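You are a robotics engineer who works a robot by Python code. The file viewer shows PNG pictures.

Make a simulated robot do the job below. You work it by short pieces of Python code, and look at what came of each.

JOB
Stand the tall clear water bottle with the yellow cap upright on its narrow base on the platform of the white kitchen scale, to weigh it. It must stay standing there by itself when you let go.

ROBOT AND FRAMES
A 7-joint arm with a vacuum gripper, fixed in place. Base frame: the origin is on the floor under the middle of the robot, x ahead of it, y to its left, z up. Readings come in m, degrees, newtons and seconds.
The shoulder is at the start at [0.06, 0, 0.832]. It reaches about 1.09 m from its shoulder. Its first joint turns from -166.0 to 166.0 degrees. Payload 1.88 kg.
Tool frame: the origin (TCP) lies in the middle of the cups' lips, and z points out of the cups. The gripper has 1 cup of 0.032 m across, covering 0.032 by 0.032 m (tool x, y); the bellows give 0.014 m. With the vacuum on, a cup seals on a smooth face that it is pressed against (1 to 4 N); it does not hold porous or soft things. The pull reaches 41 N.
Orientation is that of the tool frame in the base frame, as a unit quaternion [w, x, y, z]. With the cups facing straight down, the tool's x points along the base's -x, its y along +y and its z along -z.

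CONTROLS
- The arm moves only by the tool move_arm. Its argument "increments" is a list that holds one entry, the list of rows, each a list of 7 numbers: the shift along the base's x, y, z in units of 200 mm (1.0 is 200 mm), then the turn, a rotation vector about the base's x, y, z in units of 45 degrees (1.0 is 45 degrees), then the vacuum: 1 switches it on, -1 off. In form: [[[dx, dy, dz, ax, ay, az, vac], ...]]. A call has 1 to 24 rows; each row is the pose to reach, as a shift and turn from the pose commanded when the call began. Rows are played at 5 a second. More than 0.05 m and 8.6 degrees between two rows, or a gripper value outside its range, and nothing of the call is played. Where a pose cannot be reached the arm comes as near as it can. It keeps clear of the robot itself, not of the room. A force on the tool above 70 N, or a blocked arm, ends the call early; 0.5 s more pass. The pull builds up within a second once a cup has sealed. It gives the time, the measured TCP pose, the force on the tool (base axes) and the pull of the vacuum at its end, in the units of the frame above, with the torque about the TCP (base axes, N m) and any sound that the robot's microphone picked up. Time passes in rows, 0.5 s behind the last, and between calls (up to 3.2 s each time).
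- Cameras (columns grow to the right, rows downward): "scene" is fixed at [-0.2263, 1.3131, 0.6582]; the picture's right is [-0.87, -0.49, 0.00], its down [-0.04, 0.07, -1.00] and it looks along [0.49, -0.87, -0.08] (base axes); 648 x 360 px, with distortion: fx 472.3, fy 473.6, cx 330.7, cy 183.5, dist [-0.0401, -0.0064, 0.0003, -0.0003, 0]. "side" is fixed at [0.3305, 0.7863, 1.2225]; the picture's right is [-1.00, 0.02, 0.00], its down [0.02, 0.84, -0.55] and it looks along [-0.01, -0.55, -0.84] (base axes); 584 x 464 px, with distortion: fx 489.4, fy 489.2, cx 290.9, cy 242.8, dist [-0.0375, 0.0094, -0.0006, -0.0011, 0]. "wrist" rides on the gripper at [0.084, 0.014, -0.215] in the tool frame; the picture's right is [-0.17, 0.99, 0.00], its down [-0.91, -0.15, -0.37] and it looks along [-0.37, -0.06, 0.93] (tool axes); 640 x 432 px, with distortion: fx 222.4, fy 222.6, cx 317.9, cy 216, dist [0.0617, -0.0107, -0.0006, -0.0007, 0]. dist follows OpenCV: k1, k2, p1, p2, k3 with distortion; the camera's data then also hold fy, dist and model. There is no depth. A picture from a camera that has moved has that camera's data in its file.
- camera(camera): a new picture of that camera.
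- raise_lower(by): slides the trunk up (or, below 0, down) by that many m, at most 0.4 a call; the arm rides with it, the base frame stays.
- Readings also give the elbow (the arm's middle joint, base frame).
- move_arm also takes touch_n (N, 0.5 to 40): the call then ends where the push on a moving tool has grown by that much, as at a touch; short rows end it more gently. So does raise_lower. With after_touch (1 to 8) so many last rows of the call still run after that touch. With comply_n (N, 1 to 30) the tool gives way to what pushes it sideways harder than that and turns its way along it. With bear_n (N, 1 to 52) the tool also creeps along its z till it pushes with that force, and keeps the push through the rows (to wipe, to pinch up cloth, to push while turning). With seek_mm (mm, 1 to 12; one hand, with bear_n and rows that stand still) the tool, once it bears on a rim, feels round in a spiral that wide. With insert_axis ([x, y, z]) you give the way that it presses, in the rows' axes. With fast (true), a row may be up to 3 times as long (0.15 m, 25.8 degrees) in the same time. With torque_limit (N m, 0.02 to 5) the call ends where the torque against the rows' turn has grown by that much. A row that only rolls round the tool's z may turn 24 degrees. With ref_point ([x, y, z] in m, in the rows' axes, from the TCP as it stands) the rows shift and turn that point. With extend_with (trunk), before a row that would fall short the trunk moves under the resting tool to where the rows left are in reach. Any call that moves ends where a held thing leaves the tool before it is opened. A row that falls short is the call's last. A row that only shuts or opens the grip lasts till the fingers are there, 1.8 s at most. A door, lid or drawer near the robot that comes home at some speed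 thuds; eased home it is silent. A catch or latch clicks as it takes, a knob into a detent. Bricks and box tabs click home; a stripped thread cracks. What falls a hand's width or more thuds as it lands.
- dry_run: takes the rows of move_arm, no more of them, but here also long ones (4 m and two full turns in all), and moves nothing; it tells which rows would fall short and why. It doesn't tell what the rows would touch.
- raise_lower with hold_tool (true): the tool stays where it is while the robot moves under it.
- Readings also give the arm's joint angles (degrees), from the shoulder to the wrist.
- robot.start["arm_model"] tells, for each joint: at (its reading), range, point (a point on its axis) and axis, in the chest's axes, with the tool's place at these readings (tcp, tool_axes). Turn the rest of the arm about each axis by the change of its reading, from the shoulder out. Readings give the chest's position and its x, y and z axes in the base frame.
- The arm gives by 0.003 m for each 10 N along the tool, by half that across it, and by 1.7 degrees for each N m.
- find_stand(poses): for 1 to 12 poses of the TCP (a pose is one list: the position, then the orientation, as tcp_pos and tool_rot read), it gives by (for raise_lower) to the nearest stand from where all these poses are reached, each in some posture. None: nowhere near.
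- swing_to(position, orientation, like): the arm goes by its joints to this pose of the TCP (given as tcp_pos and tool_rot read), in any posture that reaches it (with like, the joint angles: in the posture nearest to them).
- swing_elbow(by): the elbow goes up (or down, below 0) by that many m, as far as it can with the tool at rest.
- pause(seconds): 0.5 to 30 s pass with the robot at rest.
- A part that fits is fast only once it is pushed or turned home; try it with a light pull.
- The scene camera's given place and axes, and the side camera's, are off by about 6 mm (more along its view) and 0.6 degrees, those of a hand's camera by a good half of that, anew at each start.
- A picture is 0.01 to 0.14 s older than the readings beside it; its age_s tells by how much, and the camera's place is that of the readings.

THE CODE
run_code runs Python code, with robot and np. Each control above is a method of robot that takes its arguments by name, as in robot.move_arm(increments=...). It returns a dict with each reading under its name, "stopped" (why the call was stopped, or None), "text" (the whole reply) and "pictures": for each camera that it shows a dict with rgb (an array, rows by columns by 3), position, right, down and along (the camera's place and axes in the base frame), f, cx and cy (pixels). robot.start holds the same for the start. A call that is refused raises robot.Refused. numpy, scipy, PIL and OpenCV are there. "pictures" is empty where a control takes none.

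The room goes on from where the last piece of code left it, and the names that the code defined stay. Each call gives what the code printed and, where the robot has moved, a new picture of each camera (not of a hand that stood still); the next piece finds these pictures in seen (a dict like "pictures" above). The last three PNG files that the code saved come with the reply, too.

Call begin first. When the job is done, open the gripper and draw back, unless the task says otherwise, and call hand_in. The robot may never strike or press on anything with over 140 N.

Request:
begin()

```text
The code runs in /workdir/runs/start0.
clock: 0.0
tcp_pos: [0.5401, 0.172, 0.7607]
tool_rot: [0.0, 0.0, 1.0, 0.0]
ft_force: [0.2, 0.1, -0.1]
ft_torque: [0.02, -0.03, -0.03]
pull: 0.0
joint angles: [-19.7, 7.4, 18.3, 90.4, -21.1, 75.4, -1.4]
elbow: [0.1994, 0.0478, 1.1896]
trunk travel left (down, up): [-0.275, 0.315]
chest position: [0.0006, 0.0009, 0.8408]
chest axes: [[1.0, -0.0002, -0.0004], [0.0002, 1.0, -0.0006], [0.0004, 0.0006, 1.0]]
at 0 s; pictures: scene, wrist, side
```

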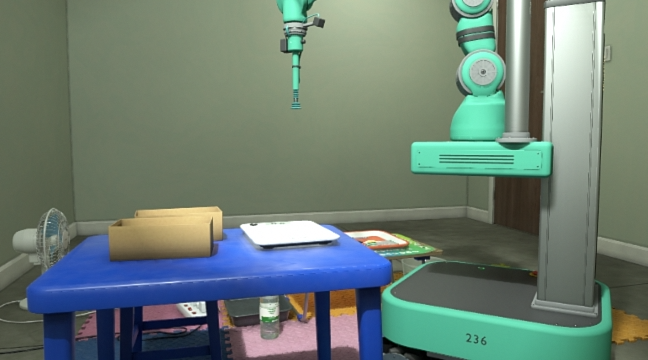

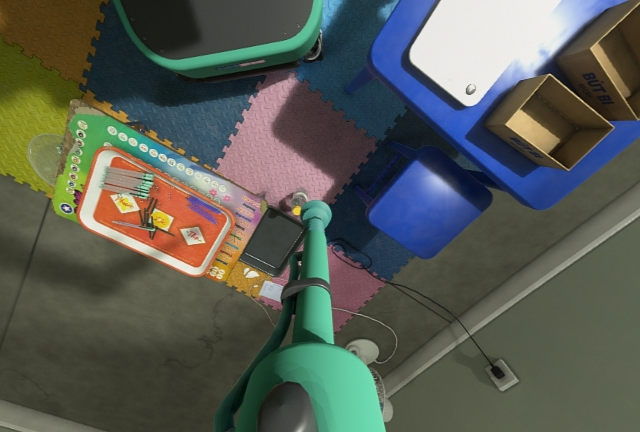

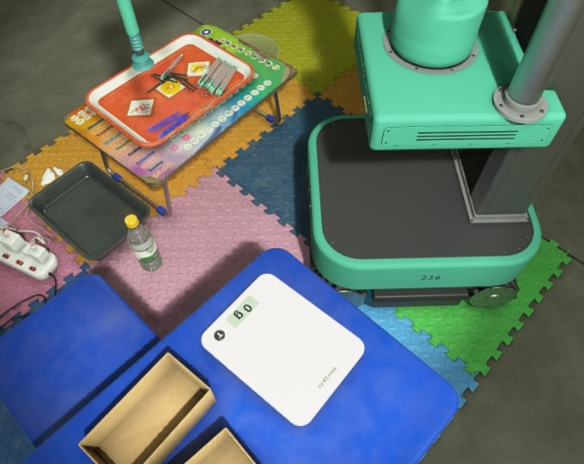

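```python
from PIL import Image
import cv2, json
print({k:(v if k!='pictures' else None) for k,v in robot.start.items()})
P=robot.start['pictures']
for k,p in P.items():
    print(k,{a:b for a,b in p.items() if a!='rgb'})
def big(p,name,box=None,s=3):
    im=Image.fromarray(p['rgb'])
    if box: im=im.crop(box)
    im=im.resize((im.width*s,im.height*s),Image.BICUBIC); im.save(name)
big(P['side'],'side.png',s=2)
big(P['scene'],'scene.png',(150,180,450,360),s=4)
big(P['wrist'],'wrist.png',s=2)
```

```text
{'stopped': None, 'text': 'clock: 0.0\ntcp_pos: [0.5401, 0.172, 0.7607]\ntool_rot: [0.0, 0.0, 1.0, 0.0]\nft_force: [0.2, 0.1, -0.1]\nft_torque: [0.02, -0.03, -0.03]\npull: 0.0\njoint angles: [-19.7, 7.4, 18.3, 90.4, -21.1, 75.4, -1.4]\nelbow: [0.1994, 0.0478, 1.1896]\ntrunk travel left (down, up): [-0.275, 0.315]\nchest position: [0.0006, 0.0009, 0.8408]\nchest axes: [[1.0, -0.0002, -0.0004], [0.0002, 1.0, -0.0006], [0.0004, 0.0006, 1.0]]', 'clock': 0.0, 'tcp_pos': [0.5401, 0.172, 0.7607], 'tool_rot': [0.0, 0.0, 1.0, 0.0], 'ft_force': [0.2, 0.1, -0.1], 'ft_torque': [0.02, -0.03, -0.03], 'pull': 0.0, 'joint angles': [-19.7, 7.4, 18.3, 90.4, -21.1, 75.4, -1.4], 'elbow': [0.1994, 0.0478, 1.1896], 'trunk travel left (down, up)': [-0.275, 0.315], 'chest position': [0.0006, 0.0009, 0.8408], 'chest axes': [[1.0, -0.0002, -0.0004], [0.0002, 1.0, -0.0006], [0.0004, 0.0006, 1.0]], 'pictures': None, 'arm_model': {'at': [-19.71, 7.4, 18.26, 90.42, -21.12, 75.37, -1.4], 'range': [[-164.0, 164.0], [-84.0, 118.0], [-26.0, 95.0], [2.0, 147.0], [-164.0, 164.0], [-164.0, 164.0], [-172.0, 172.0]], 'point': [[0.0597, -0.0004, -0.1826], [0.0596, -0.0005, -0.0096], [0.0836, 0.008, 0.187], [0.1979, 0.0488, 0.3487], [0.3178, 0.0918, 0.3305], [0.5377, 0.1706, 0.2163], [0.5378, 0.1707, 0.1463]],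 'axis': [[0.0004, 0.0006, -1.0], [-0.3372, 0.9414, 0.0005], [-0.3372, 0.9414, 0.0005], [-0.3372, 0.9414, 0.0005], [0.8458, 0.3032, -0.439], [0.0216, 0.866, -0.4996], [0.0004, 0.0006, -1.0]], 'slides': [False, False, False, False, False, False, False], 'tcp': [0.5379, 0.1708, -0.0897], 'tool_axes': [[-1.0, 0.0003, -0.0004], [0.0003, 1.0, 0.0006], [0.0004, 0.0006, -1.0]]}}
scene {'position': array([-0.2263,  1.3131,  0.6582]), 'right': array([-0.8718, -0.4898,  0.    ]), 'down': array([-0.0397,  0.0707, -0.9967]), 'along': array([ 0.4882, -0.869 , -0.0811]), 'f': 472.3, 'cx': 330.7, 'cy': 183.5, 'fy': 473.6, 'dist': array([-0.0401, -0.0064,  0.0003, -0.0003,  0.    ]), 'model': 'radial', 'age_s': 0.048}
wrist {'position': array([0.4545, 0.1856, 0.9747]), 'right': array([1.656e-01, 9.862e-01, 2.000e-04]), 'down': array([ 0.9146, -0.1536,  0.374 ]), 'along': array([ 0.3689, -0.0618, -0.9274]), 'f': 222.4, 'cx': 317.9, 'cy': 216.0, 'fy': 222.6, 'dist': array([ 0.0617, -0.0107, -0.0006, -0.0007,  0.    ]), 'model': 'radial', 'age_s': 0.024}
side {'position': array([0.3305, 0.7863, 1.2225]), 'right': array([-0.9997,  0.0236,  0.    ]), 'down': array([ 0.0198,  0.8379, -0.5455]), 'along': array([-0.0129, -0.5454, -0.8381]), 'f': 489.4, 'cx': 290.9, 'cy': 242.8, 'fy': 489.2, 'dist': array([-0.0375,  0.0094, -0.0006, -0.0011,  0.    ]), 'model': 'radial', 'age_s': 0.049}
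at 0 s; pictures: side.png, scene.png, wrist.png
```

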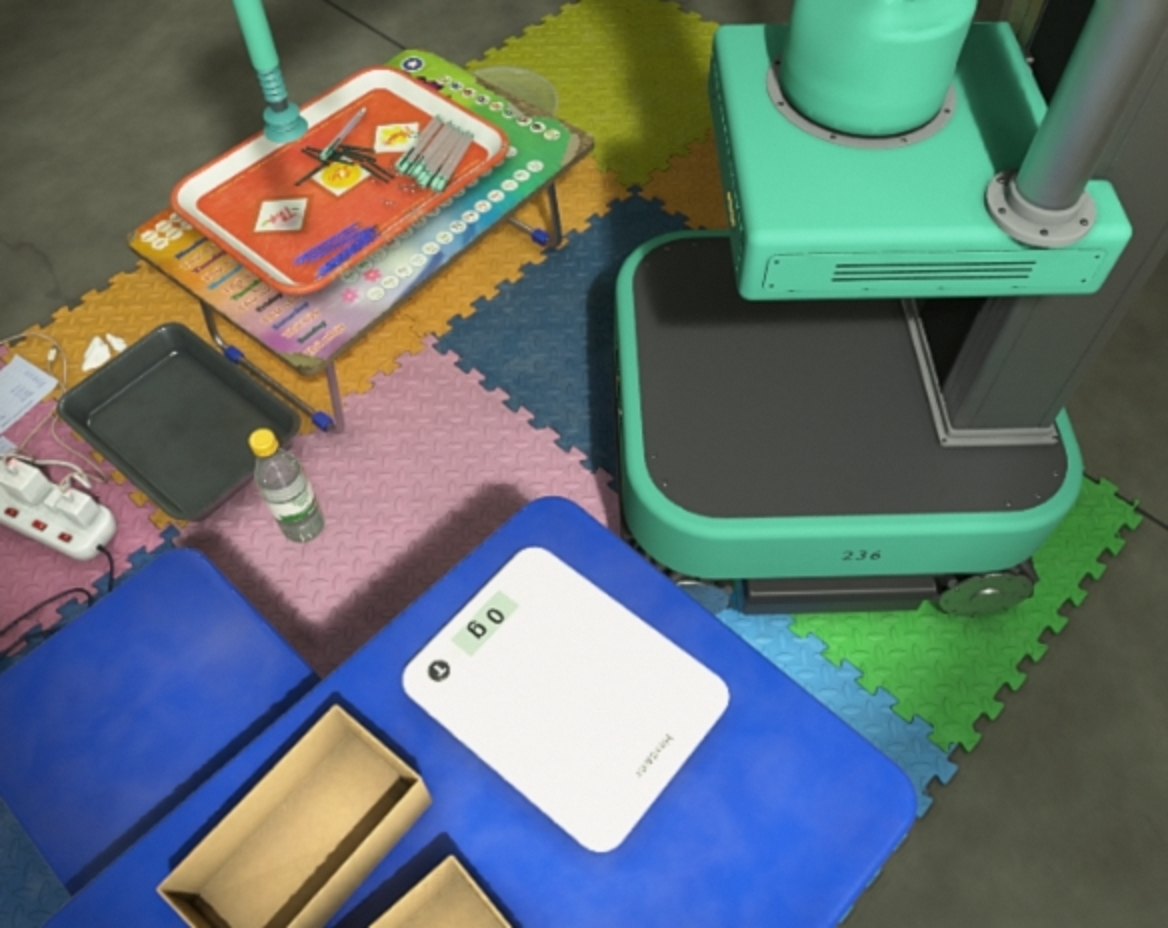

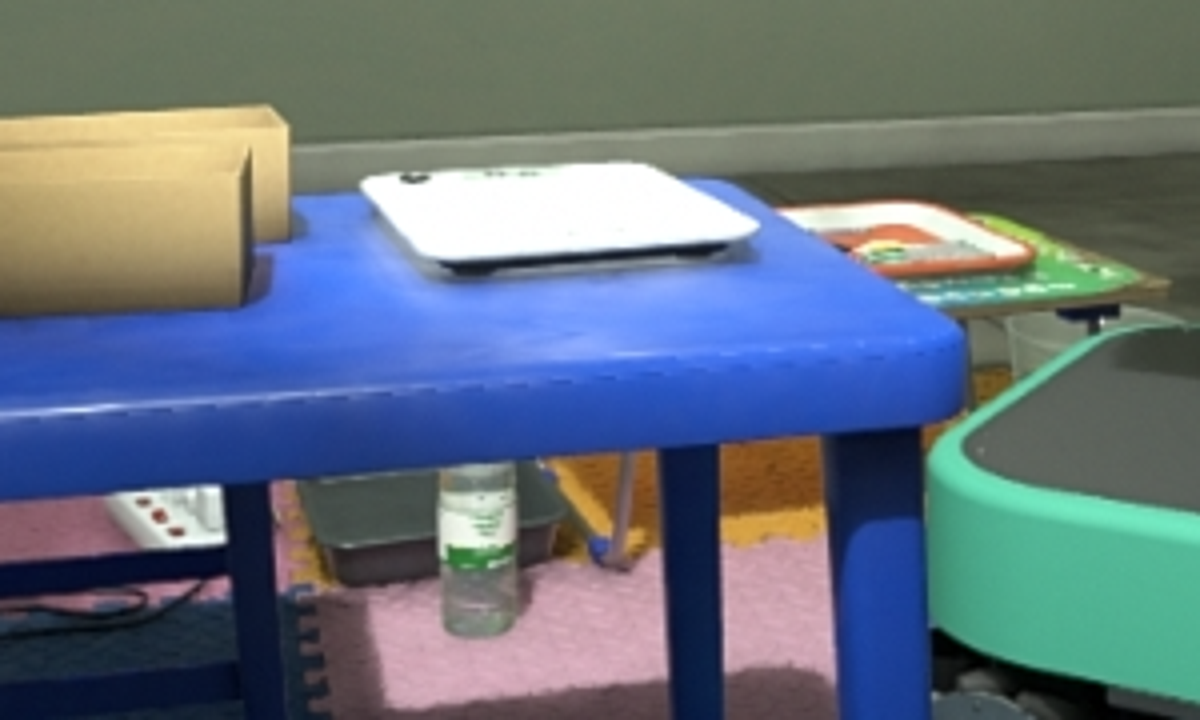

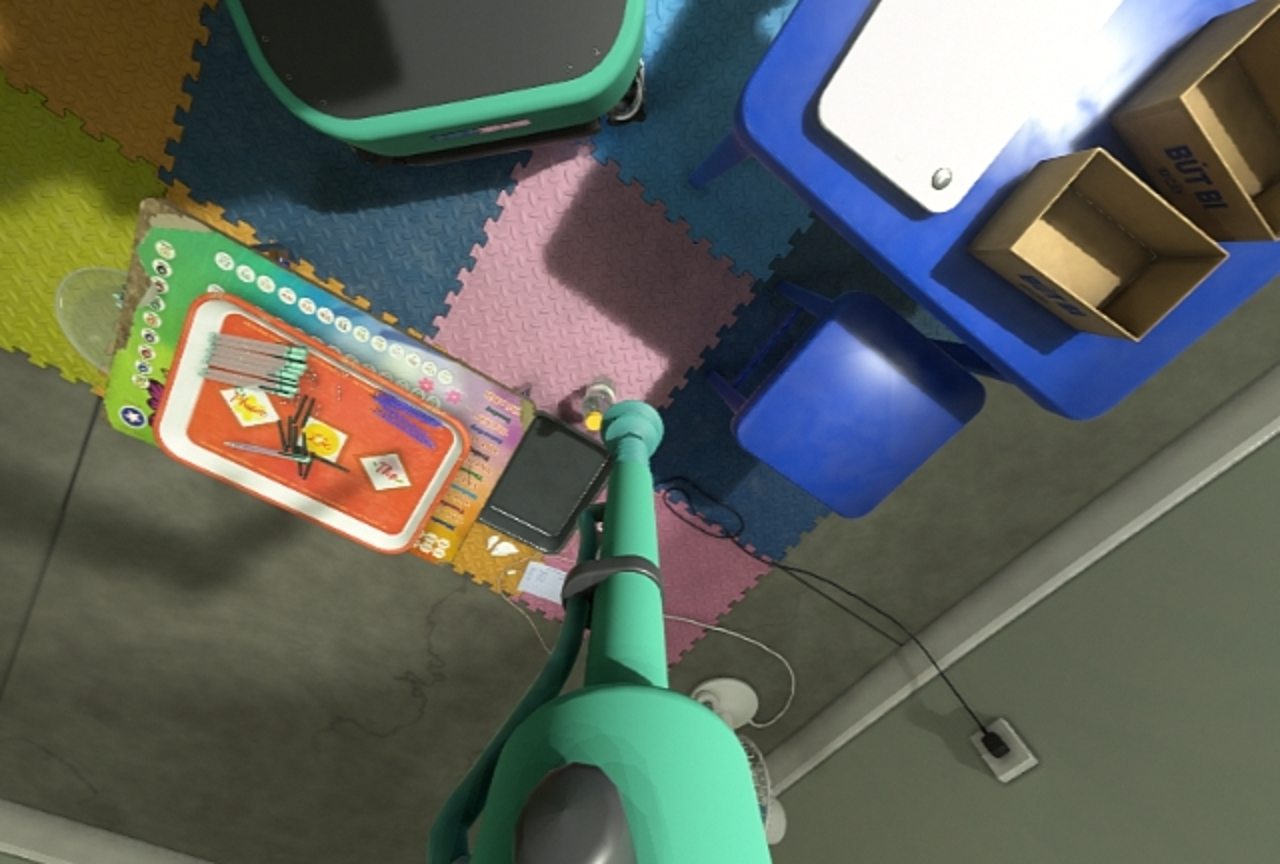

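```python
def K(p): return np.array([[p['f'],0,p['cx']],[0,p.get('fy',p['f']),p['cy']],[0,0,1]])
def Rm(p): return np.array([p['right'],p['down'],p['along']],float)
def ray(p,uv):
    n=cv2.undistortPointsIter(np.array([[uv]],float),K(p),np.array(p['dist'],float),None,None,(3,50,1e-9))[0,0]
    d=Rm(p).T@np.array([n[0],n[1],1]); return np.array(p['position'],float),d/np.linalg.norm(d)
def proj(p,X):
    X=np.atleast_2d(np.array(X,float)); c=(X-np.array(p['position']))@Rm(p).T
    return cv2.projectPoints(c,np.zeros(3),np.zeros(3),K(p),np.array(p['dist'],float))[0][:,0]
def tri(*obs):
    A=np.zeros((3,3));b=np.zeros(3);rs=[]
    for p,uv in obs:
        o,d=ray(p,uv);M=np.eye(3)-np.outer(d,d);A+=M;b+=M@o;rs.append((o,M))
    X=np.linalg.solve(A,b);return X,[round(float(np.linalg.norm(M@(X-o))),4) for o,M in rs]
def onz(p,uv,z):
    o,d=ray(p,uv);return o+d*(z-o[2])/d[2]
np.set_printoptions(precision=4,suppress=True)
print('cap',tri((P['side'],(131,219.5)),(P['wrist'],(297,211))))
print('base',tri((P['side'],(151.5,262)),(P['scene'],(270,335))))
print('T',tri((P['side'],(219.5,335.3)),(P['wrist'],(470.5,89.5)),(P['scene'],(253.3,224.3))))
for uv in [(266,270),(198,340),(301,430),(368,347)]:
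    print(onz(P['side'],uv,0.5))
print(proj(P['side'],[0.5401,0.172,0.7607]),proj(P['scene'],[0.5401,0.172,0.7607]),proj(P['wrist'],[0.5401,0.172,0.7607]))
big(P['side'],'side.png',(90,190,200,290),s=8)
```

```text
cap (array([0.7137, 0.0668, 0.238 ]), [0.0027, 0.0027])
base (array([0.7149, 0.058 , 0.0153]), [0.001, 0.001])
T (array([0.442 , 0.4794, 0.4803]), [0.0036, 0.0032, 0.0004])
[0.363  0.3703 0.5   ]
[0.4688 0.4941 0.5   ]
[0.3124 0.6331 0.5   ]
[0.2043 0.5119 0.5   ]
[[139.4133  68.0461]] [[292.7384 109.1964]] [[318.5938 216.3304]]
at 0 s; pictures: side.png
```

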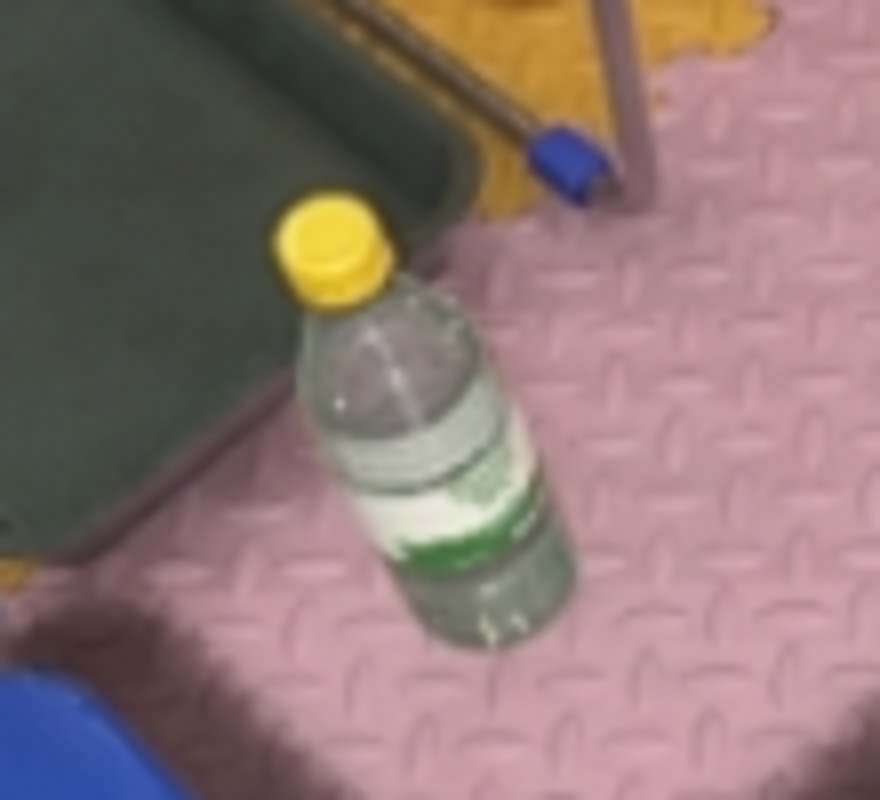

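```python
from scipy.spatial.transform import Rotation as Rot
def q2R(q): return Rot.from_quat([q[1],q[2],q[3],q[0]])
def R2q(R):
    q=R.as_quat(); return [q[3],q[0],q[1],q[2]]
RD=q2R([0,0,1,0])
cur={'p':np.array(robot.start['tcp_pos']),'R':RD,'vac':-1}
def rows_to(p,R=None,step=0.03,astep=6,vac=None,ease=False):
    R=cur['R'] if R is None else R
    vac=cur['vac'] if vac is None else vac
    d=np.array(p,float)-cur['p']; rv=np.degrees((R*cur['R'].inv()).as_rotvec())
    k=1.6 if ease else 1
    n=int(max(1,np.ceil(k*np.linalg.norm(d)/step),np.ceil(k*np.linalg.norm(rv)/astep)))
    ts=[(i+1)/n for i in range(n)]
    if ease: ts=[0.5-0.5*np.cos(np.pi*t) for t in ts]
    return [list(map(float,list(d*t/0.2)+list(rv*t/45)+[vac])) for t in ts],R,vac
def show(r):
    print({k:r.get(k) for k in ['clock','tcp_pos','tool_rot','ft_force','ft_torque','pull','stopped','joint angles','elbow']})
    for l in r['text'].split('\n'):
        if 'sound' in l.lower() or 'short' in l.lower(): print('  >>',l)
def go(p,R=None,step=0.03,astep=6,vac=None,ease=False,quiet=False,**kw):
    rows,R,vac=rows_to(p,R,step,astep,vac,ease)
    assert len(rows)<=24,len(rows)
    r=robot.move_arm(increments=[rows],**kw)
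    cur['vac']=vac
    if r['stopped']:
        cur['p']=np.array(r['tcp_pos']);cur['R']=q2R(r['tool_rot'])
    else:
        cur['p']=np.array(p,float);cur['R']=R
    if not quiet: show(r)
    return r
print(robot.find_stand(poses=[[0.714,0.063,0.23,0,0,1,0],[0.714,0.063,0.78,0,0,1,0],[0.33,0.51,0.78,0,0,1,0],[0.33,0.51,0.70,0,0,1,0]])['text'])
rows,_,_=rows_to([0.714,0.063,0.23],step=0.05)
print(robot.dry_run(increments=[rows])['text'])
```

```text
by: 0.0
every row is in reach
at 0 s; pictures: scene, wrist, side
```

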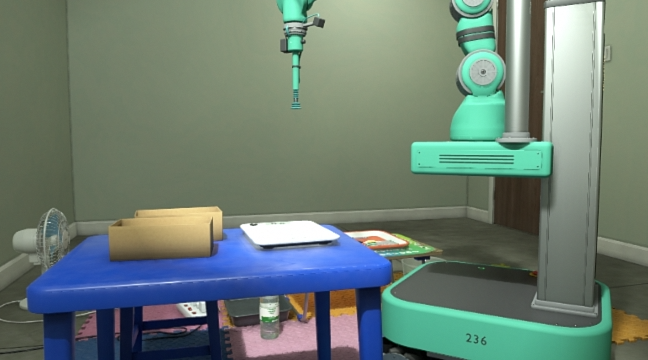

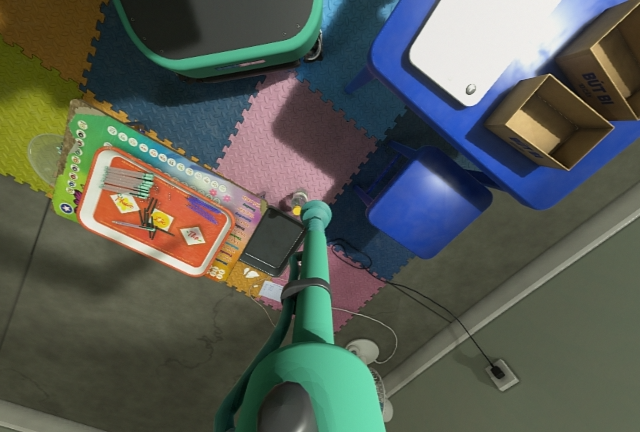

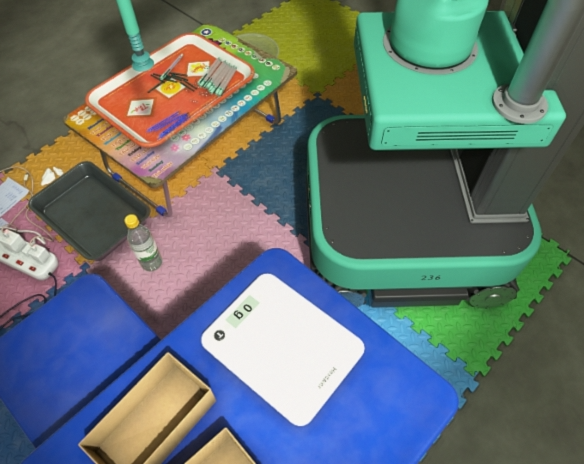

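```python
r=go([0.40,0.44,0.74],ease=True)
W1=robot.camera(camera='wrist')['pictures']['wrist']
big(W1,'wrist.png',s=2)
```

```text
{'clock': 4.5, 'tcp_pos': [0.3979, 0.4382, 0.7402], 'tool_rot': [0.0, 0.0, 1.0, -0.001], 'ft_force': [0.9, -0.1, -0.2], 'ft_torque': [0.03, 0.01, 0.01], 'pull': 0.0, 'stopped': None, 'joint angles': [-52.3, 14.4, 19.0, 82.3, -21.3, 75.8, 31.1], 'elbow': [0.1756, 0.1532, 1.1666]}
at 4 s; pictures: scene, wrist, side, wrist.png
```

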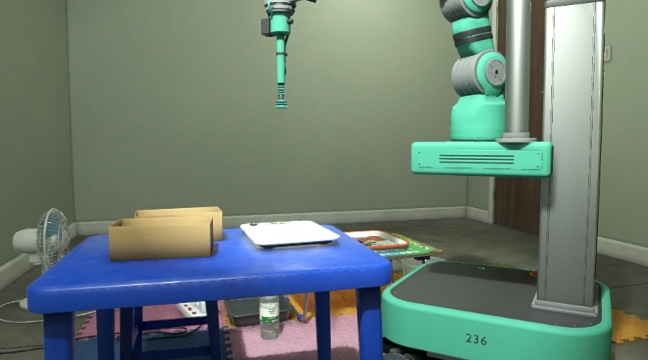

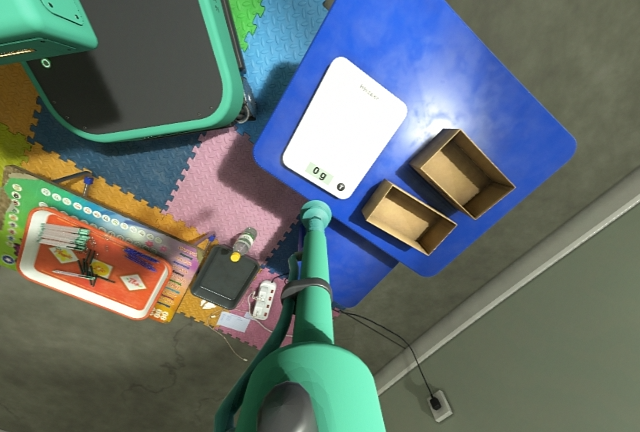

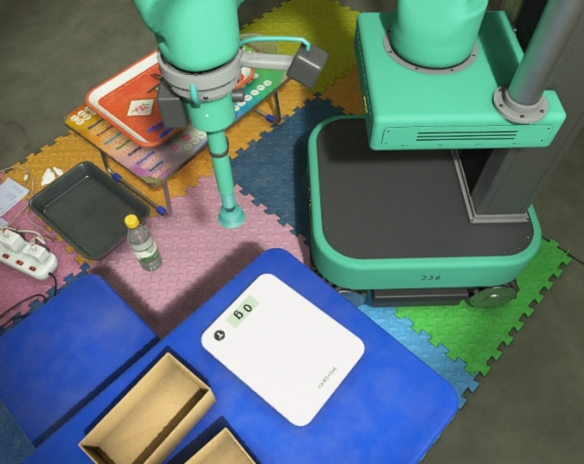

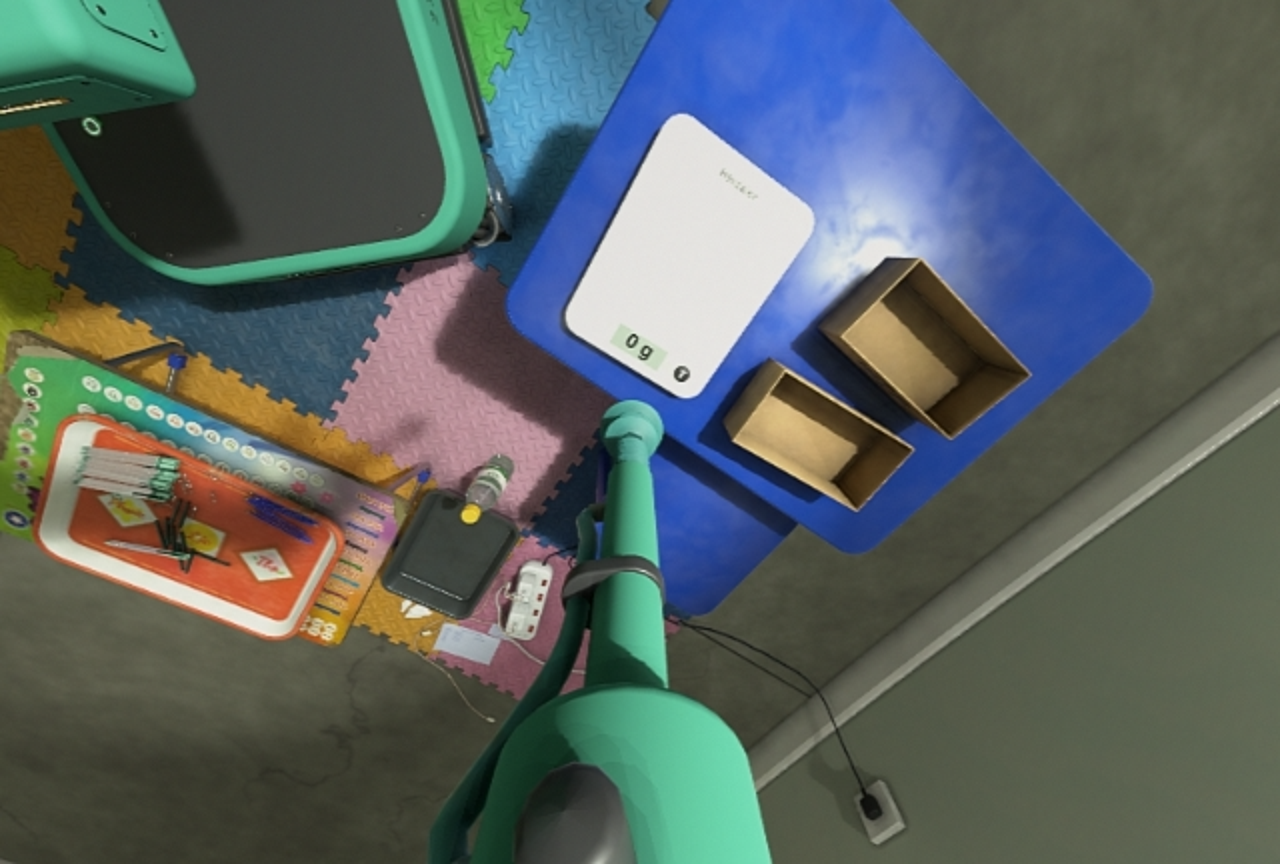

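```python
print('T',tri((P['side'],(219.5,335.3)),(P['wrist'],(470.5,89.5)),(P['scene'],(253.3,224.3)),(W1,(340.8,186.8))))
def white_center(p,z,seed):
    g=(p['rgb'].min(2)>190).astype(np.uint8)
    n,lab=cv2.connectedComponents(g); m=(lab==lab[seed[1],seed[0]]).astype(np.uint8)
    c=max(cv2.findContours(m,cv2.RETR_EXTERNAL,cv2.CHAIN_APPROX_NONE)[0],key=len)[:,0]
    X=np.array([onz(p,tuple(map(float,u)),z)[:2] for u in c],np.float32)
    return cv2.minAreaRect(X*1000)
print(white_center(W1,0.48,(345,125)),white_center(P['side'],0.48,(285,350)))
r=go([0.66,0.10,0.66],ease=True,step=0.04)
r=go([0.714,0.063,0.36],ease=True,step=0.04)
robot.pause(seconds=0.5)
W2=robot.camera(camera='wrist')['pictures']['wrist']
big(W2,'wrist.png',(240,120,400,260),s=6)
```

```text
T (array([0.442 , 0.4799, 0.4804]), [0.0037, 0.0032, 0.0002, 0.001])
((341.0893859863281, 495.8792724609375), (168.02633666992188, 217.154541015625), 48.67091369628906) ((338.0013732910156, 493.98828125), (170.40127563476562, 219.52676391601562), 49.01878356933594)
{'clock': 8.5, 'tcp_pos': [0.6589, 0.099, 0.6681], 'tool_rot': [-0.001, 0.0, 1.0, 0.0], 'ft_force': [-0.3, -0.7, -0.6], 'ft_torque': [-0.01, 0.01, 0.0], 'pull': 0.0, 'stopped': None, 'joint angles': [-9.4, 26.0, 19.0, 75.1, -19.5, 70.5, -10.1], 'elbow': [0.31, 0.0423, 1.1215]}
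{'clock': 12.2, 'tcp_pos': [0.7128, 0.0629, 0.3604], 'tool_rot': [-0.001, 0.0, 1.0, -0.001], 'ft_force': [-0.1, 0.9, -0.2], 'ft_torque': [0.03, 0.02, 0.01], 'pull': 0.0, 'stopped': None, 'joint angles': [-5.5, 59.1, 24.3, 55.2, -12.7, 48.2, -7.0], 'elbow': [0.4253, 0.036, 0.9161]}
at 13 s; pictures: scene, wrist, side, wrist.png
```

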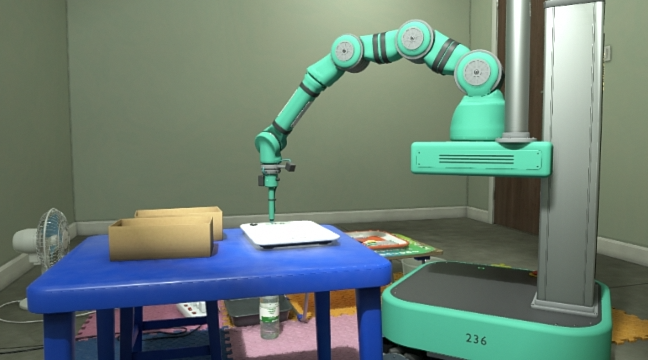

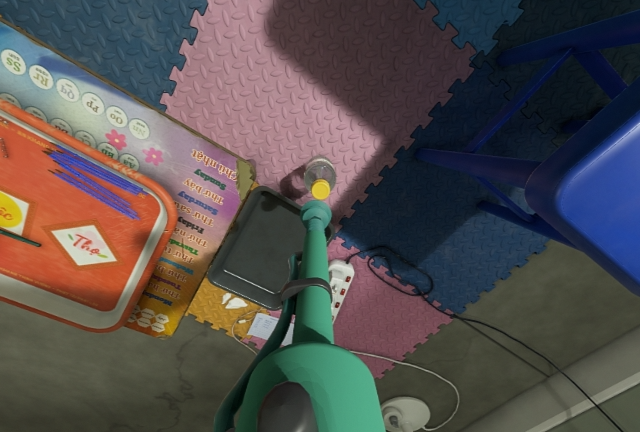

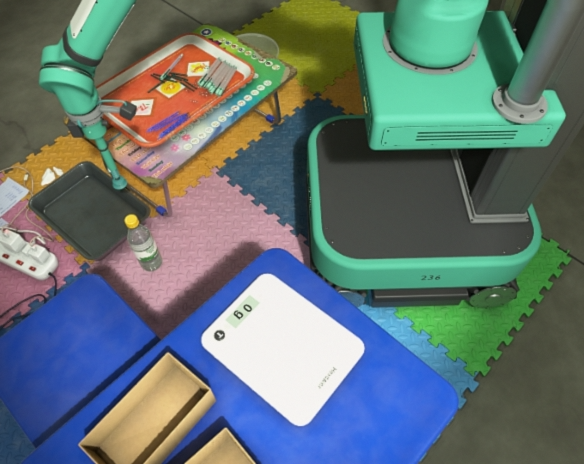

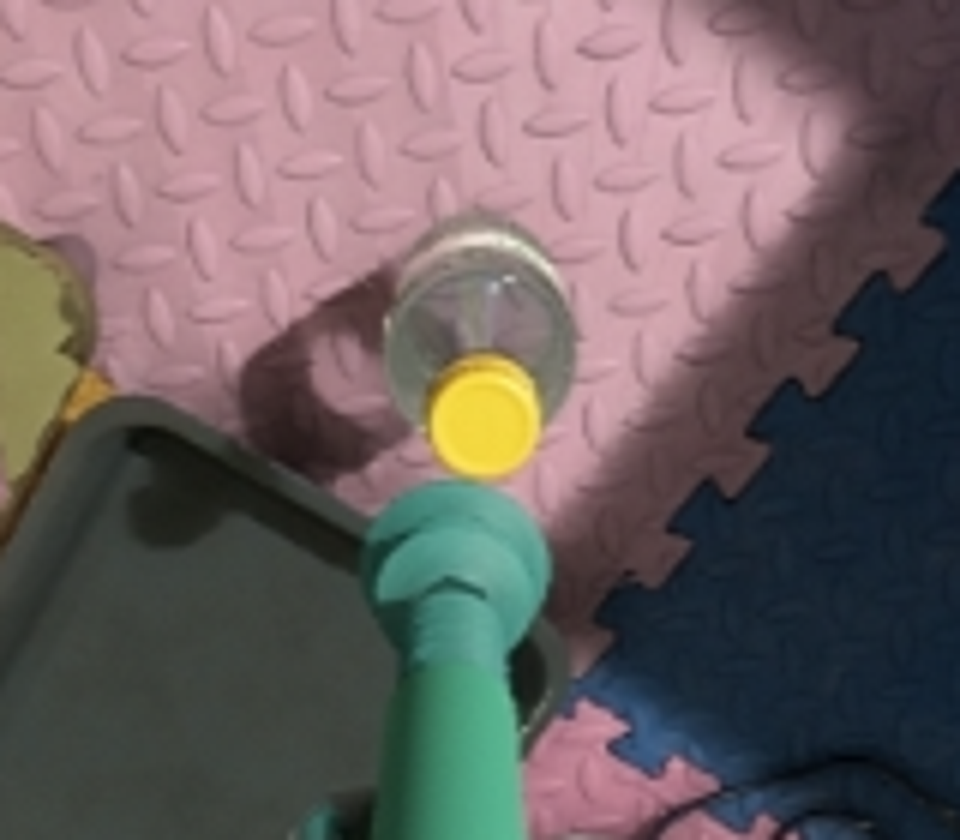

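```python
views=[]
def snap():
    r=robot.pause(seconds=0.6)
    p=robot.camera(camera='wrist')['pictures']['wrist']
    views.append((np.array(r['tcp_pos']),q2R(r['tool_rot']),p)); return p
def Rz(a): return Rot.from_euler('z',a,degrees=True)*RD
snap()
for p,a in [([0.745,0.066,0.285],0),([0.714,0.125,0.285],0),([0.714,0.005,0.285],0),([0.66,0.066,0.285],0),([0.714,0.10,0.285],80),([0.745,0.066,0.285],0),([0.714,0.035,0.285],-80),([0.745,0.066,0.285],0)]:
    r=go(p,Rz(a),ease=True,astep=8,quiet=True); print(r['stopped'],r['tcp_pos'],r['joint angles']); snap()
tiles=[np.array(Image.fromarray(v[2]['rgb']).crop((240,120,400,280)).resize((480,480),Image.BICUBIC)) for v in views]
Image.fromarray(np.vstack([np.hstack(tiles[i*3:i*3+3]) for i in range(3)])).save('tiles.png')
```

```text
None [0.7416, 0.0653, 0.2839] [-5.5, 76.5, 17.7, 40.9, -13.9, 52.5, -8.3]
None [0.7122, 0.1241, 0.2839] [-10.8, 71.2, 22.1, 46.0, -12.6, 47.5, -1.4]
None [0.712, 0.0035, 0.285] [-0.3, 68.8, 23.7, 48.8, -11.7, 45.0, -11.4]
None [0.6573, 0.065, 0.284] [-6.3, 60.1, 30.9, 58.0, -9.4, 36.0, -2.7]
None [0.7116, 0.0996, 0.2839] [-8.6, 71.3, 20.2, 48.8, -11.8, 46.2, -83.5]
None [0.7426, 0.0665, 0.2842] [-5.5, 76.2, 18.3, 40.5, -14.0, 52.5, -8.3]
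None [0.7116, 0.0351, 0.2847] [-3.1, 67.7, 27.3, 45.3, -12.1, 46.3, 71.2]
None [0.743, 0.066, 0.2839] [-5.5, 76.2, 18.2, 40.6, -13.8, 52.4, -8.5]
at 39 s; pictures: scene, wrist, side, tiles.png
```

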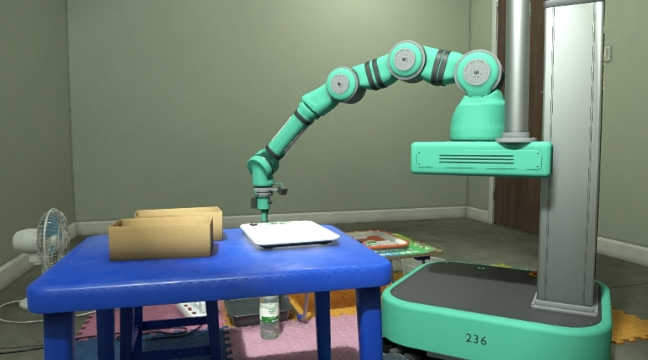

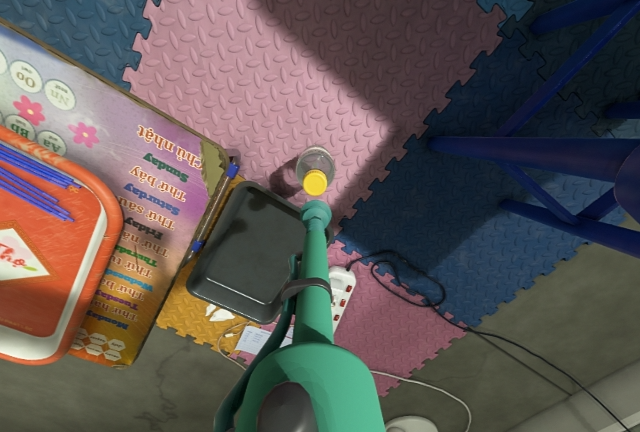

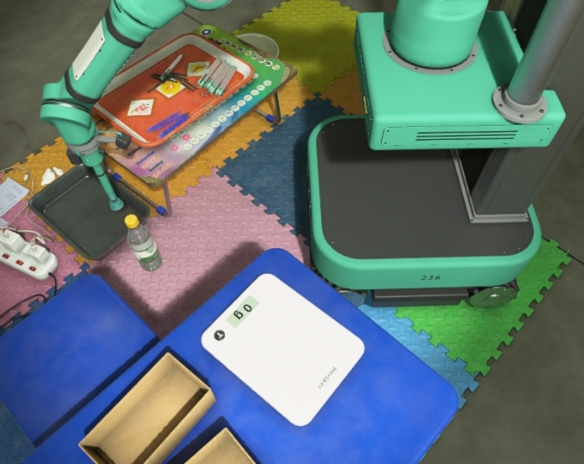

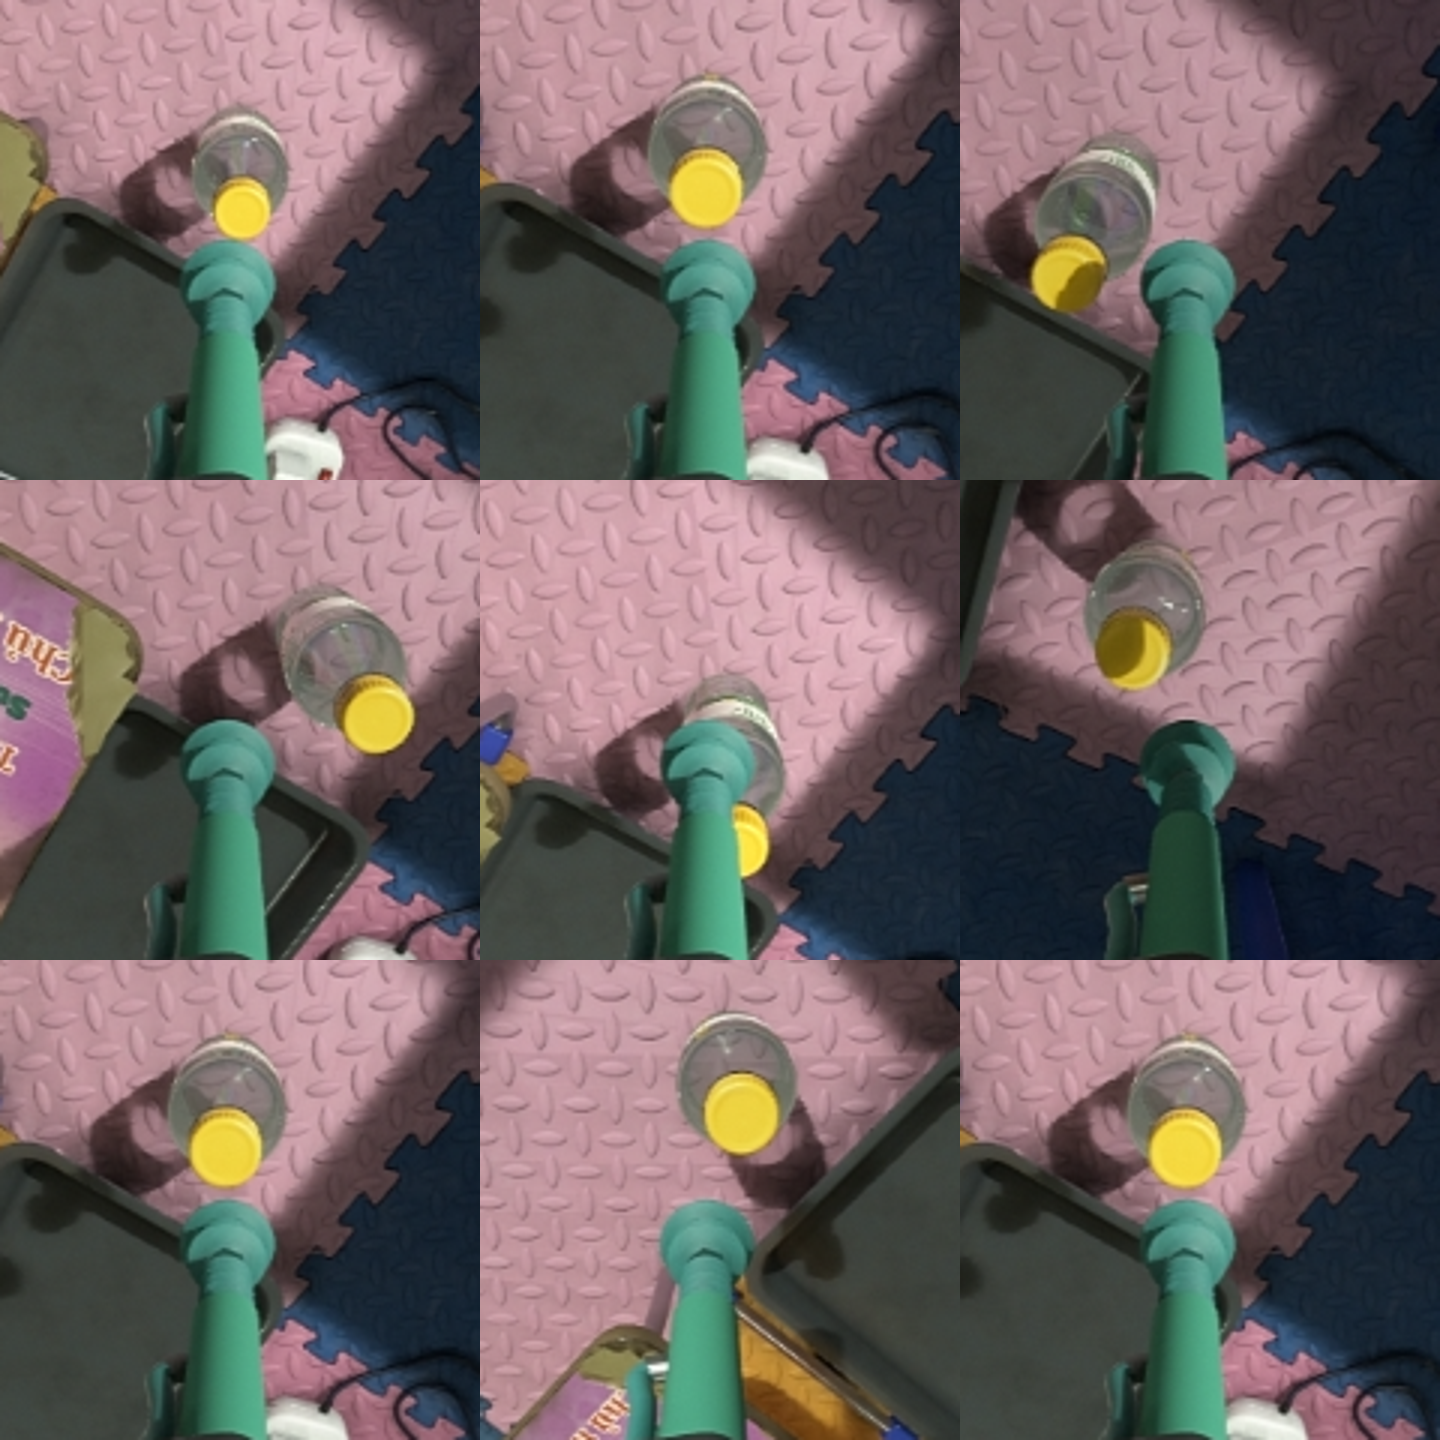

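```python
from scipy.optimize import least_squares
from scipy.ndimage import map_coordinates
def edge_pts(img,c,r0,r1,angs):
    pts=[]
    for a in angs:
        rr=np.arange(r0,r1,0.1); u=c[0]+rr*np.cos(a); v=c[1]+rr*np.sin(a)
        s=map_coordinates(img,[v,u],order=1)
        g=-np.gradient(np.convolve(s,np.ones(9)/9,'same'))
        g[:6]=0;g[-6:]=0
        i=int(np.argmax(g)); 
        lo,hi=max(i-18,0),min(i+18,len(rr)-1)
        th=(s[lo]+s[hi])/2
        j=lo+np.argmax(s[lo:hi+1]<th)
        pts.append((u[j],v[j]))
    return np.array(pts)
def cap_edges(p):
    a=p['rgb'].astype(float); y=(a[...,0]+a[...,1])/2-a[...,2]
    m=((y>70)&(a[...,1]>0.72*a[...,0])&(a[...,1]<1.05*a[...,0])); m[:120]=0;m[280:]=0;m[:,:240]=0;m[:,400:]=0
    n,lab,st,ce=cv2.connectedComponentsWithStats(m.astype(np.uint8)); k=1+np.argmax(st[1:,4])
    R=np.sqrt(st[k,4]/np.pi)
    return edge_pts(y,ce[k],R-4,R+5,np.radians(np.arange(0,360,6))),ce[k]
E=[(v,*cap_edges(v[2])) for i,v in enumerate(views) if i!=4]
def corr(p,x):
    q=dict(p); R=Rm(p); q['position']=np.array(p['position'])+R.T@x[:3]
    R2=Rot.from_rotvec(x[3:6]).as_matrix()@R
    q['right'],q['down'],q['along']=R2; return q
def onz_many(p,uv,z):
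    n=cv2.undistortPoints(np.array(uv,float)[:,None],K(p),np.array(p['dist'],float))[:,0]
    d=np.c_[n,np.ones(len(n))]@Rm(p); o=np.array(p['position'])
    return o+d*((z-o[2])/d[:,2])[:,None]
# cup lip outline, near half
pc=views[1][2]; a=pc['rgb'].astype(float); gch=a[...,1]-a[...,0]
cupE=edge_pts(gch,(315.5,215),11,20,np.radians(np.arange(200,341,5)))
def res(x,usecup=True):
    out=[]
    for v,e,c in E:
        q=corr(v[2],x); X=onz_many(q,e,x[8])[:,:2]-x[6:8]
        away=x[6:8]-q['position'][:2]; away/=np.linalg.norm(away)
        X0=onz_many(v[2],e,0.24)[:,:2]; X0-=X0.mean(0)
        a0=np.array([0.714,0.066])-np.array(v[2]['position'][:2]); a0/=np.linalg.norm(a0)
        sel=(X0@a0)/np.linalg.norm(X0,axis=1)>0.0
        out+=list((np.linalg.norm(X[sel],axis=1)-x[9])/0.0008)
    if usecup:
        v=views[1]; q=corr(v[2],x); X=onz_many(q,cupE,v[0][2])[:,:2]-v[0][:2]
        out+=list((np.linalg.norm(X,axis=1)-0.0163)/0.0008)
    out+=list(x[:3]/0.003)+list(x[3:6]/0.006)
    return np.array(out)
for uc in (False,True):
    s=least_squares(res,np.r_[np.zeros(6),0.714,0.066,0.24,0.0155],args=(uc,),loss='soft_l1',x_scale=0.001)
    print(s.x,np.sqrt(np.mean(s.fun**2)))
XC=s.x
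for v,e,c in E:
    q=corr(v[2],XC); X=onz_many(q,e,XC[8])[:,:2]; print(v[0],X.mean(0))
```

```text
[ 0.003   0.0002 -0.0006  0.002  -0.0003  0.0034  0.7238  0.0662  0.2277
  0.0149] 0.7630345424897255
[0.0053 0.0001 0.     0.0013 0.0061 0.0084 0.7238 0.0664 0.2271 0.0149] 0.7990780355496525
[0.7131 0.0625 0.3606] [0.7215 0.0664]
[0.7416 0.0653 0.284 ] [0.7214 0.066 ]
[0.7124 0.124  0.284 ] [0.7215 0.0693]
[0.7119 0.0038 0.285 ] [0.7224 0.0668]
[0.7114 0.0995 0.2839] [0.7228 0.0654]
[0.7427 0.0665 0.2843] [0.7226 0.0674]
[0.7115 0.0351 0.2847] [0.7234 0.0677]
[0.7429 0.0659 0.2839] [0.7219 0.0678]
at 39 s; pictures: none, as the robot has not moved
```

```python
CAP=np.array([0.7238,0.0664,0.2272])
def settle(target,n=3,**kw):
    for i in range(n):
        r=robot.pause(seconds=0.5); e=np.array(target)-np.array(r['tcp_pos'])
        if np.linalg.norm(e)<0.0005: break
        go(cur['p']+e,quiet=True,**kw)
    r=robot.pause(seconds=0.5); show(r); return r
go([0.7258,0.0664,0.25],ease=True,step=0.015)
r=settle([CAP[0],CAP[1],0.247])
p=robot.camera(camera='wrist')['pictures']['wrist']; big(p,'wrist.png',(270,160,370,260),s=8)
p=robot.camera(camera='side')['pictures']['side']; big(p,'side.png',(90,180,190,280),s=8)
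```

```text
{'clock': 40.3, 'tcp_pos': [0.7229, 0.0652, 0.2502], 'tool_rot': [-0.001, -0.001, 1.0, 0.0], 'ft_force': [-0.2, -0.3, -0.4], 'ft_torque': [0.01, 0.02, 0.02], 'pull': 0.0, 'stopped': None, 'joint angles': [-5.6, 77.5, 20.3, 41.0, -12.5, 47.9, -7.1], 'elbow': [0.4448, 0.0382, 0.8116]}
{'clock': 44.0, 'tcp_pos': [0.7234, 0.0659, 0.2484], 'tool_rot': [-0.001, -0.001, 1.0, 0.0], 'ft_force': [-0.2, 0.4, -0.3], 'ft_torque': [-0.04, 0.02, -0.01], 'pull': 0.0, 'stopped': None, 'joint angles': [-5.7, 77.8, 20.2, 40.8, -12.5, 47.9, -7.0], 'elbow': [0.4431, 0.0374, 0.8078]}
at 44 s; pictures: scene, wrist, side, wrist.png, side.png
```

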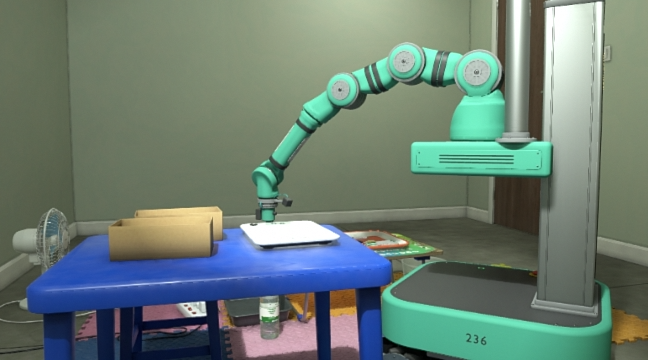

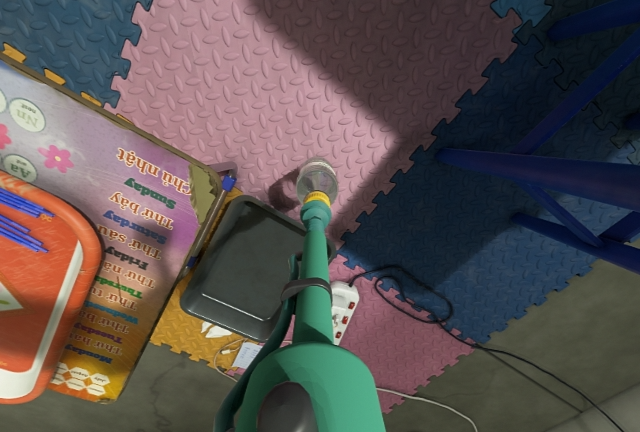

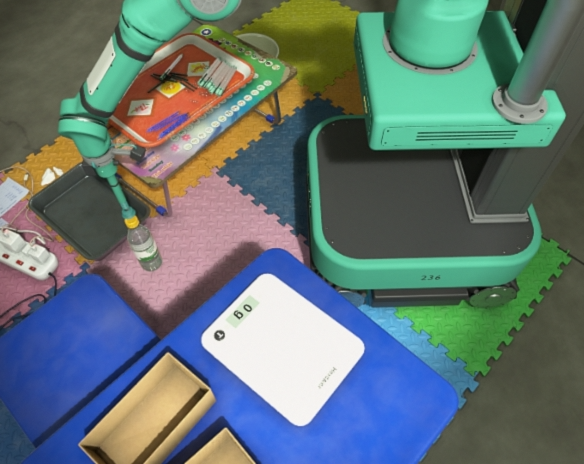

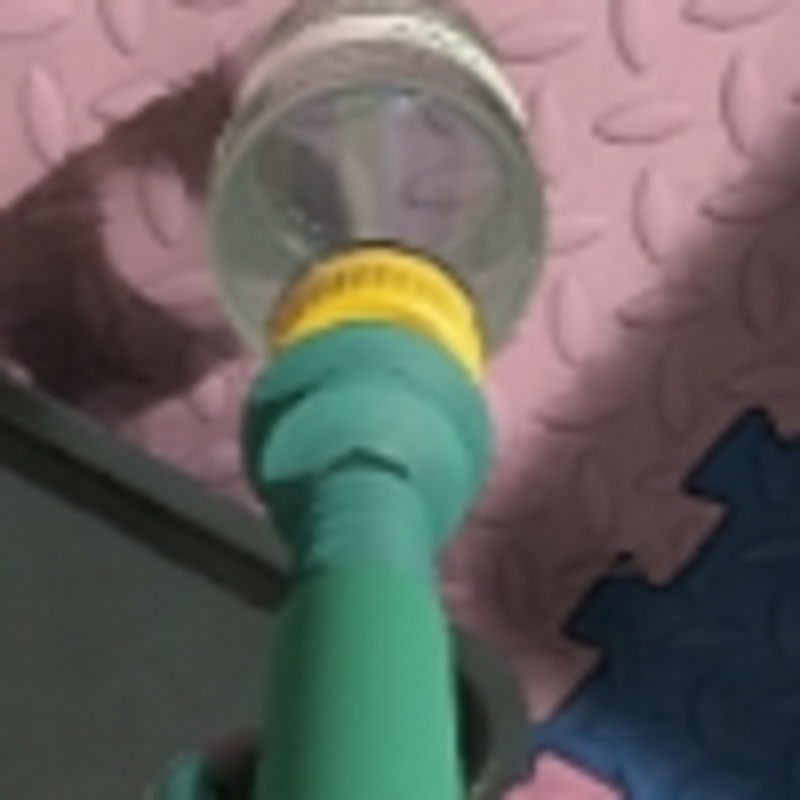

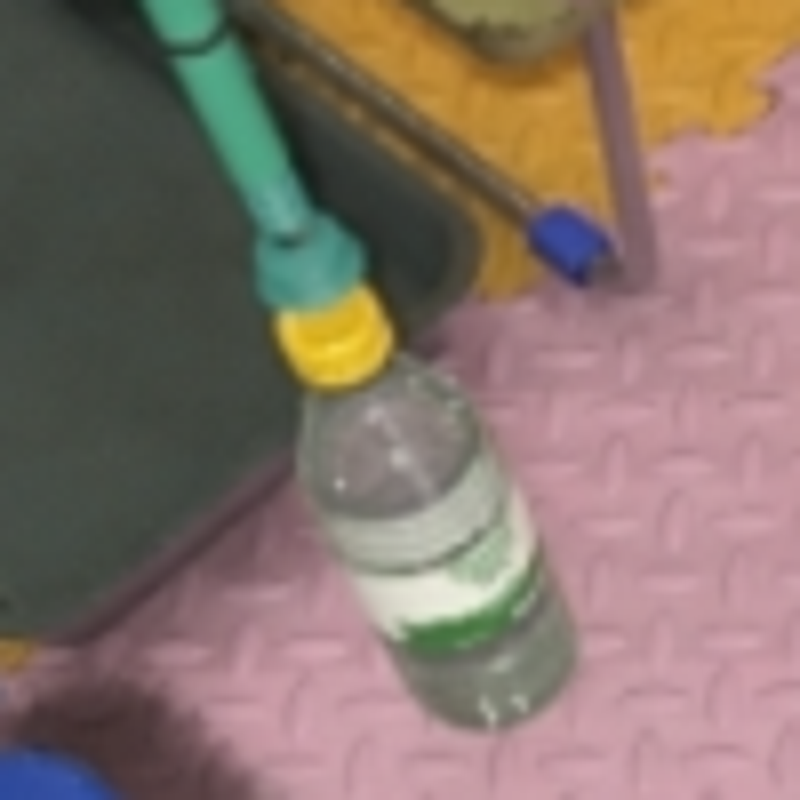

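```python
p=seen['wrist']; q=corr(p,XC)
print((proj(q,[CAP,r['tcp_pos'],[r['tcp_pos'][0],r['tcp_pos'][1],CAP[2]]])+0.5-[270,160])*8)
r=go(cur['p']+[0.0003,0.0007,-0.012],step=0.003)
r=go(cur['p']+[0,0,-0.02],step=0.001*1.0001,touch_n=2.5)
r=robot.pause(seconds=0.8); show(r)
p=robot.camera(camera='wrist')['pictures']['wrist']; big(p,'wrist.png',(270,160,370,260),s=8)
p=robot.camera(camera='side')['pictures']['side']; big(p,'side.png',(90,180,190,280),s=8)
```

```text
[[368.3398 383.6595]
 [361.0074 436.8676]
 [364.3818 381.5458]]
{'clock': 45.3, 'tcp_pos': [0.7239, 0.0663, 0.2372], 'tool_rot': [-0.001, -0.001, 1.0, 0.0], 'ft_force': [-0.3, -0.4, -0.8], 'ft_torque': [-0.02, 0.0, 0.01], 'pull': 0.0, 'stopped': None, 'joint angles': [-5.7, 80.0, 19.4, 39.2, -12.5, 48.2, -7.1], 'elbow': [0.441, 0.0346, 0.7948]}
{'clock': 49.5, 'tcp_pos': [0.7239, 0.0674, 0.2214], 'tool_rot': [-0.001, -0.001, 1.0, 0.0], 'ft_force': [0.4, 0.0, 1.9], 'ft_torque': [0.01, 0.02, 0.0], 'pull': 0.1, 'stopped': "stopped in row 19: the force on the tool changed by as much as was asked; the commanded pose now lies on the row's line, as far along as the tool got", 'joint angles': [-5.7, 83.1, 18.3, 37.0, -12.6, 48.4, -7.1], 'elbow': [0.4417, 0.0366, 0.78]}
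{'clock': 50.3, 'tcp_pos': [0.7239, 0.0674, 0.2214], 'tool_rot': [-0.001, -0.001, 1.0, 0.0], 'ft_force': [-0.1, -0.2, 2.4], 'ft_torque': [-0.03, -0.01, 0.01], 'pull': 0.1, 'stopped': None, 'joint angles': [-5.7, 83.1, 18.3, 37.0, -12.6, 48.4, -7.1], 'elbow': [0.4417, 0.0366, 0.78]}
at 50 s; pictures: scene, wrist, side, wrist.png, side.png
```

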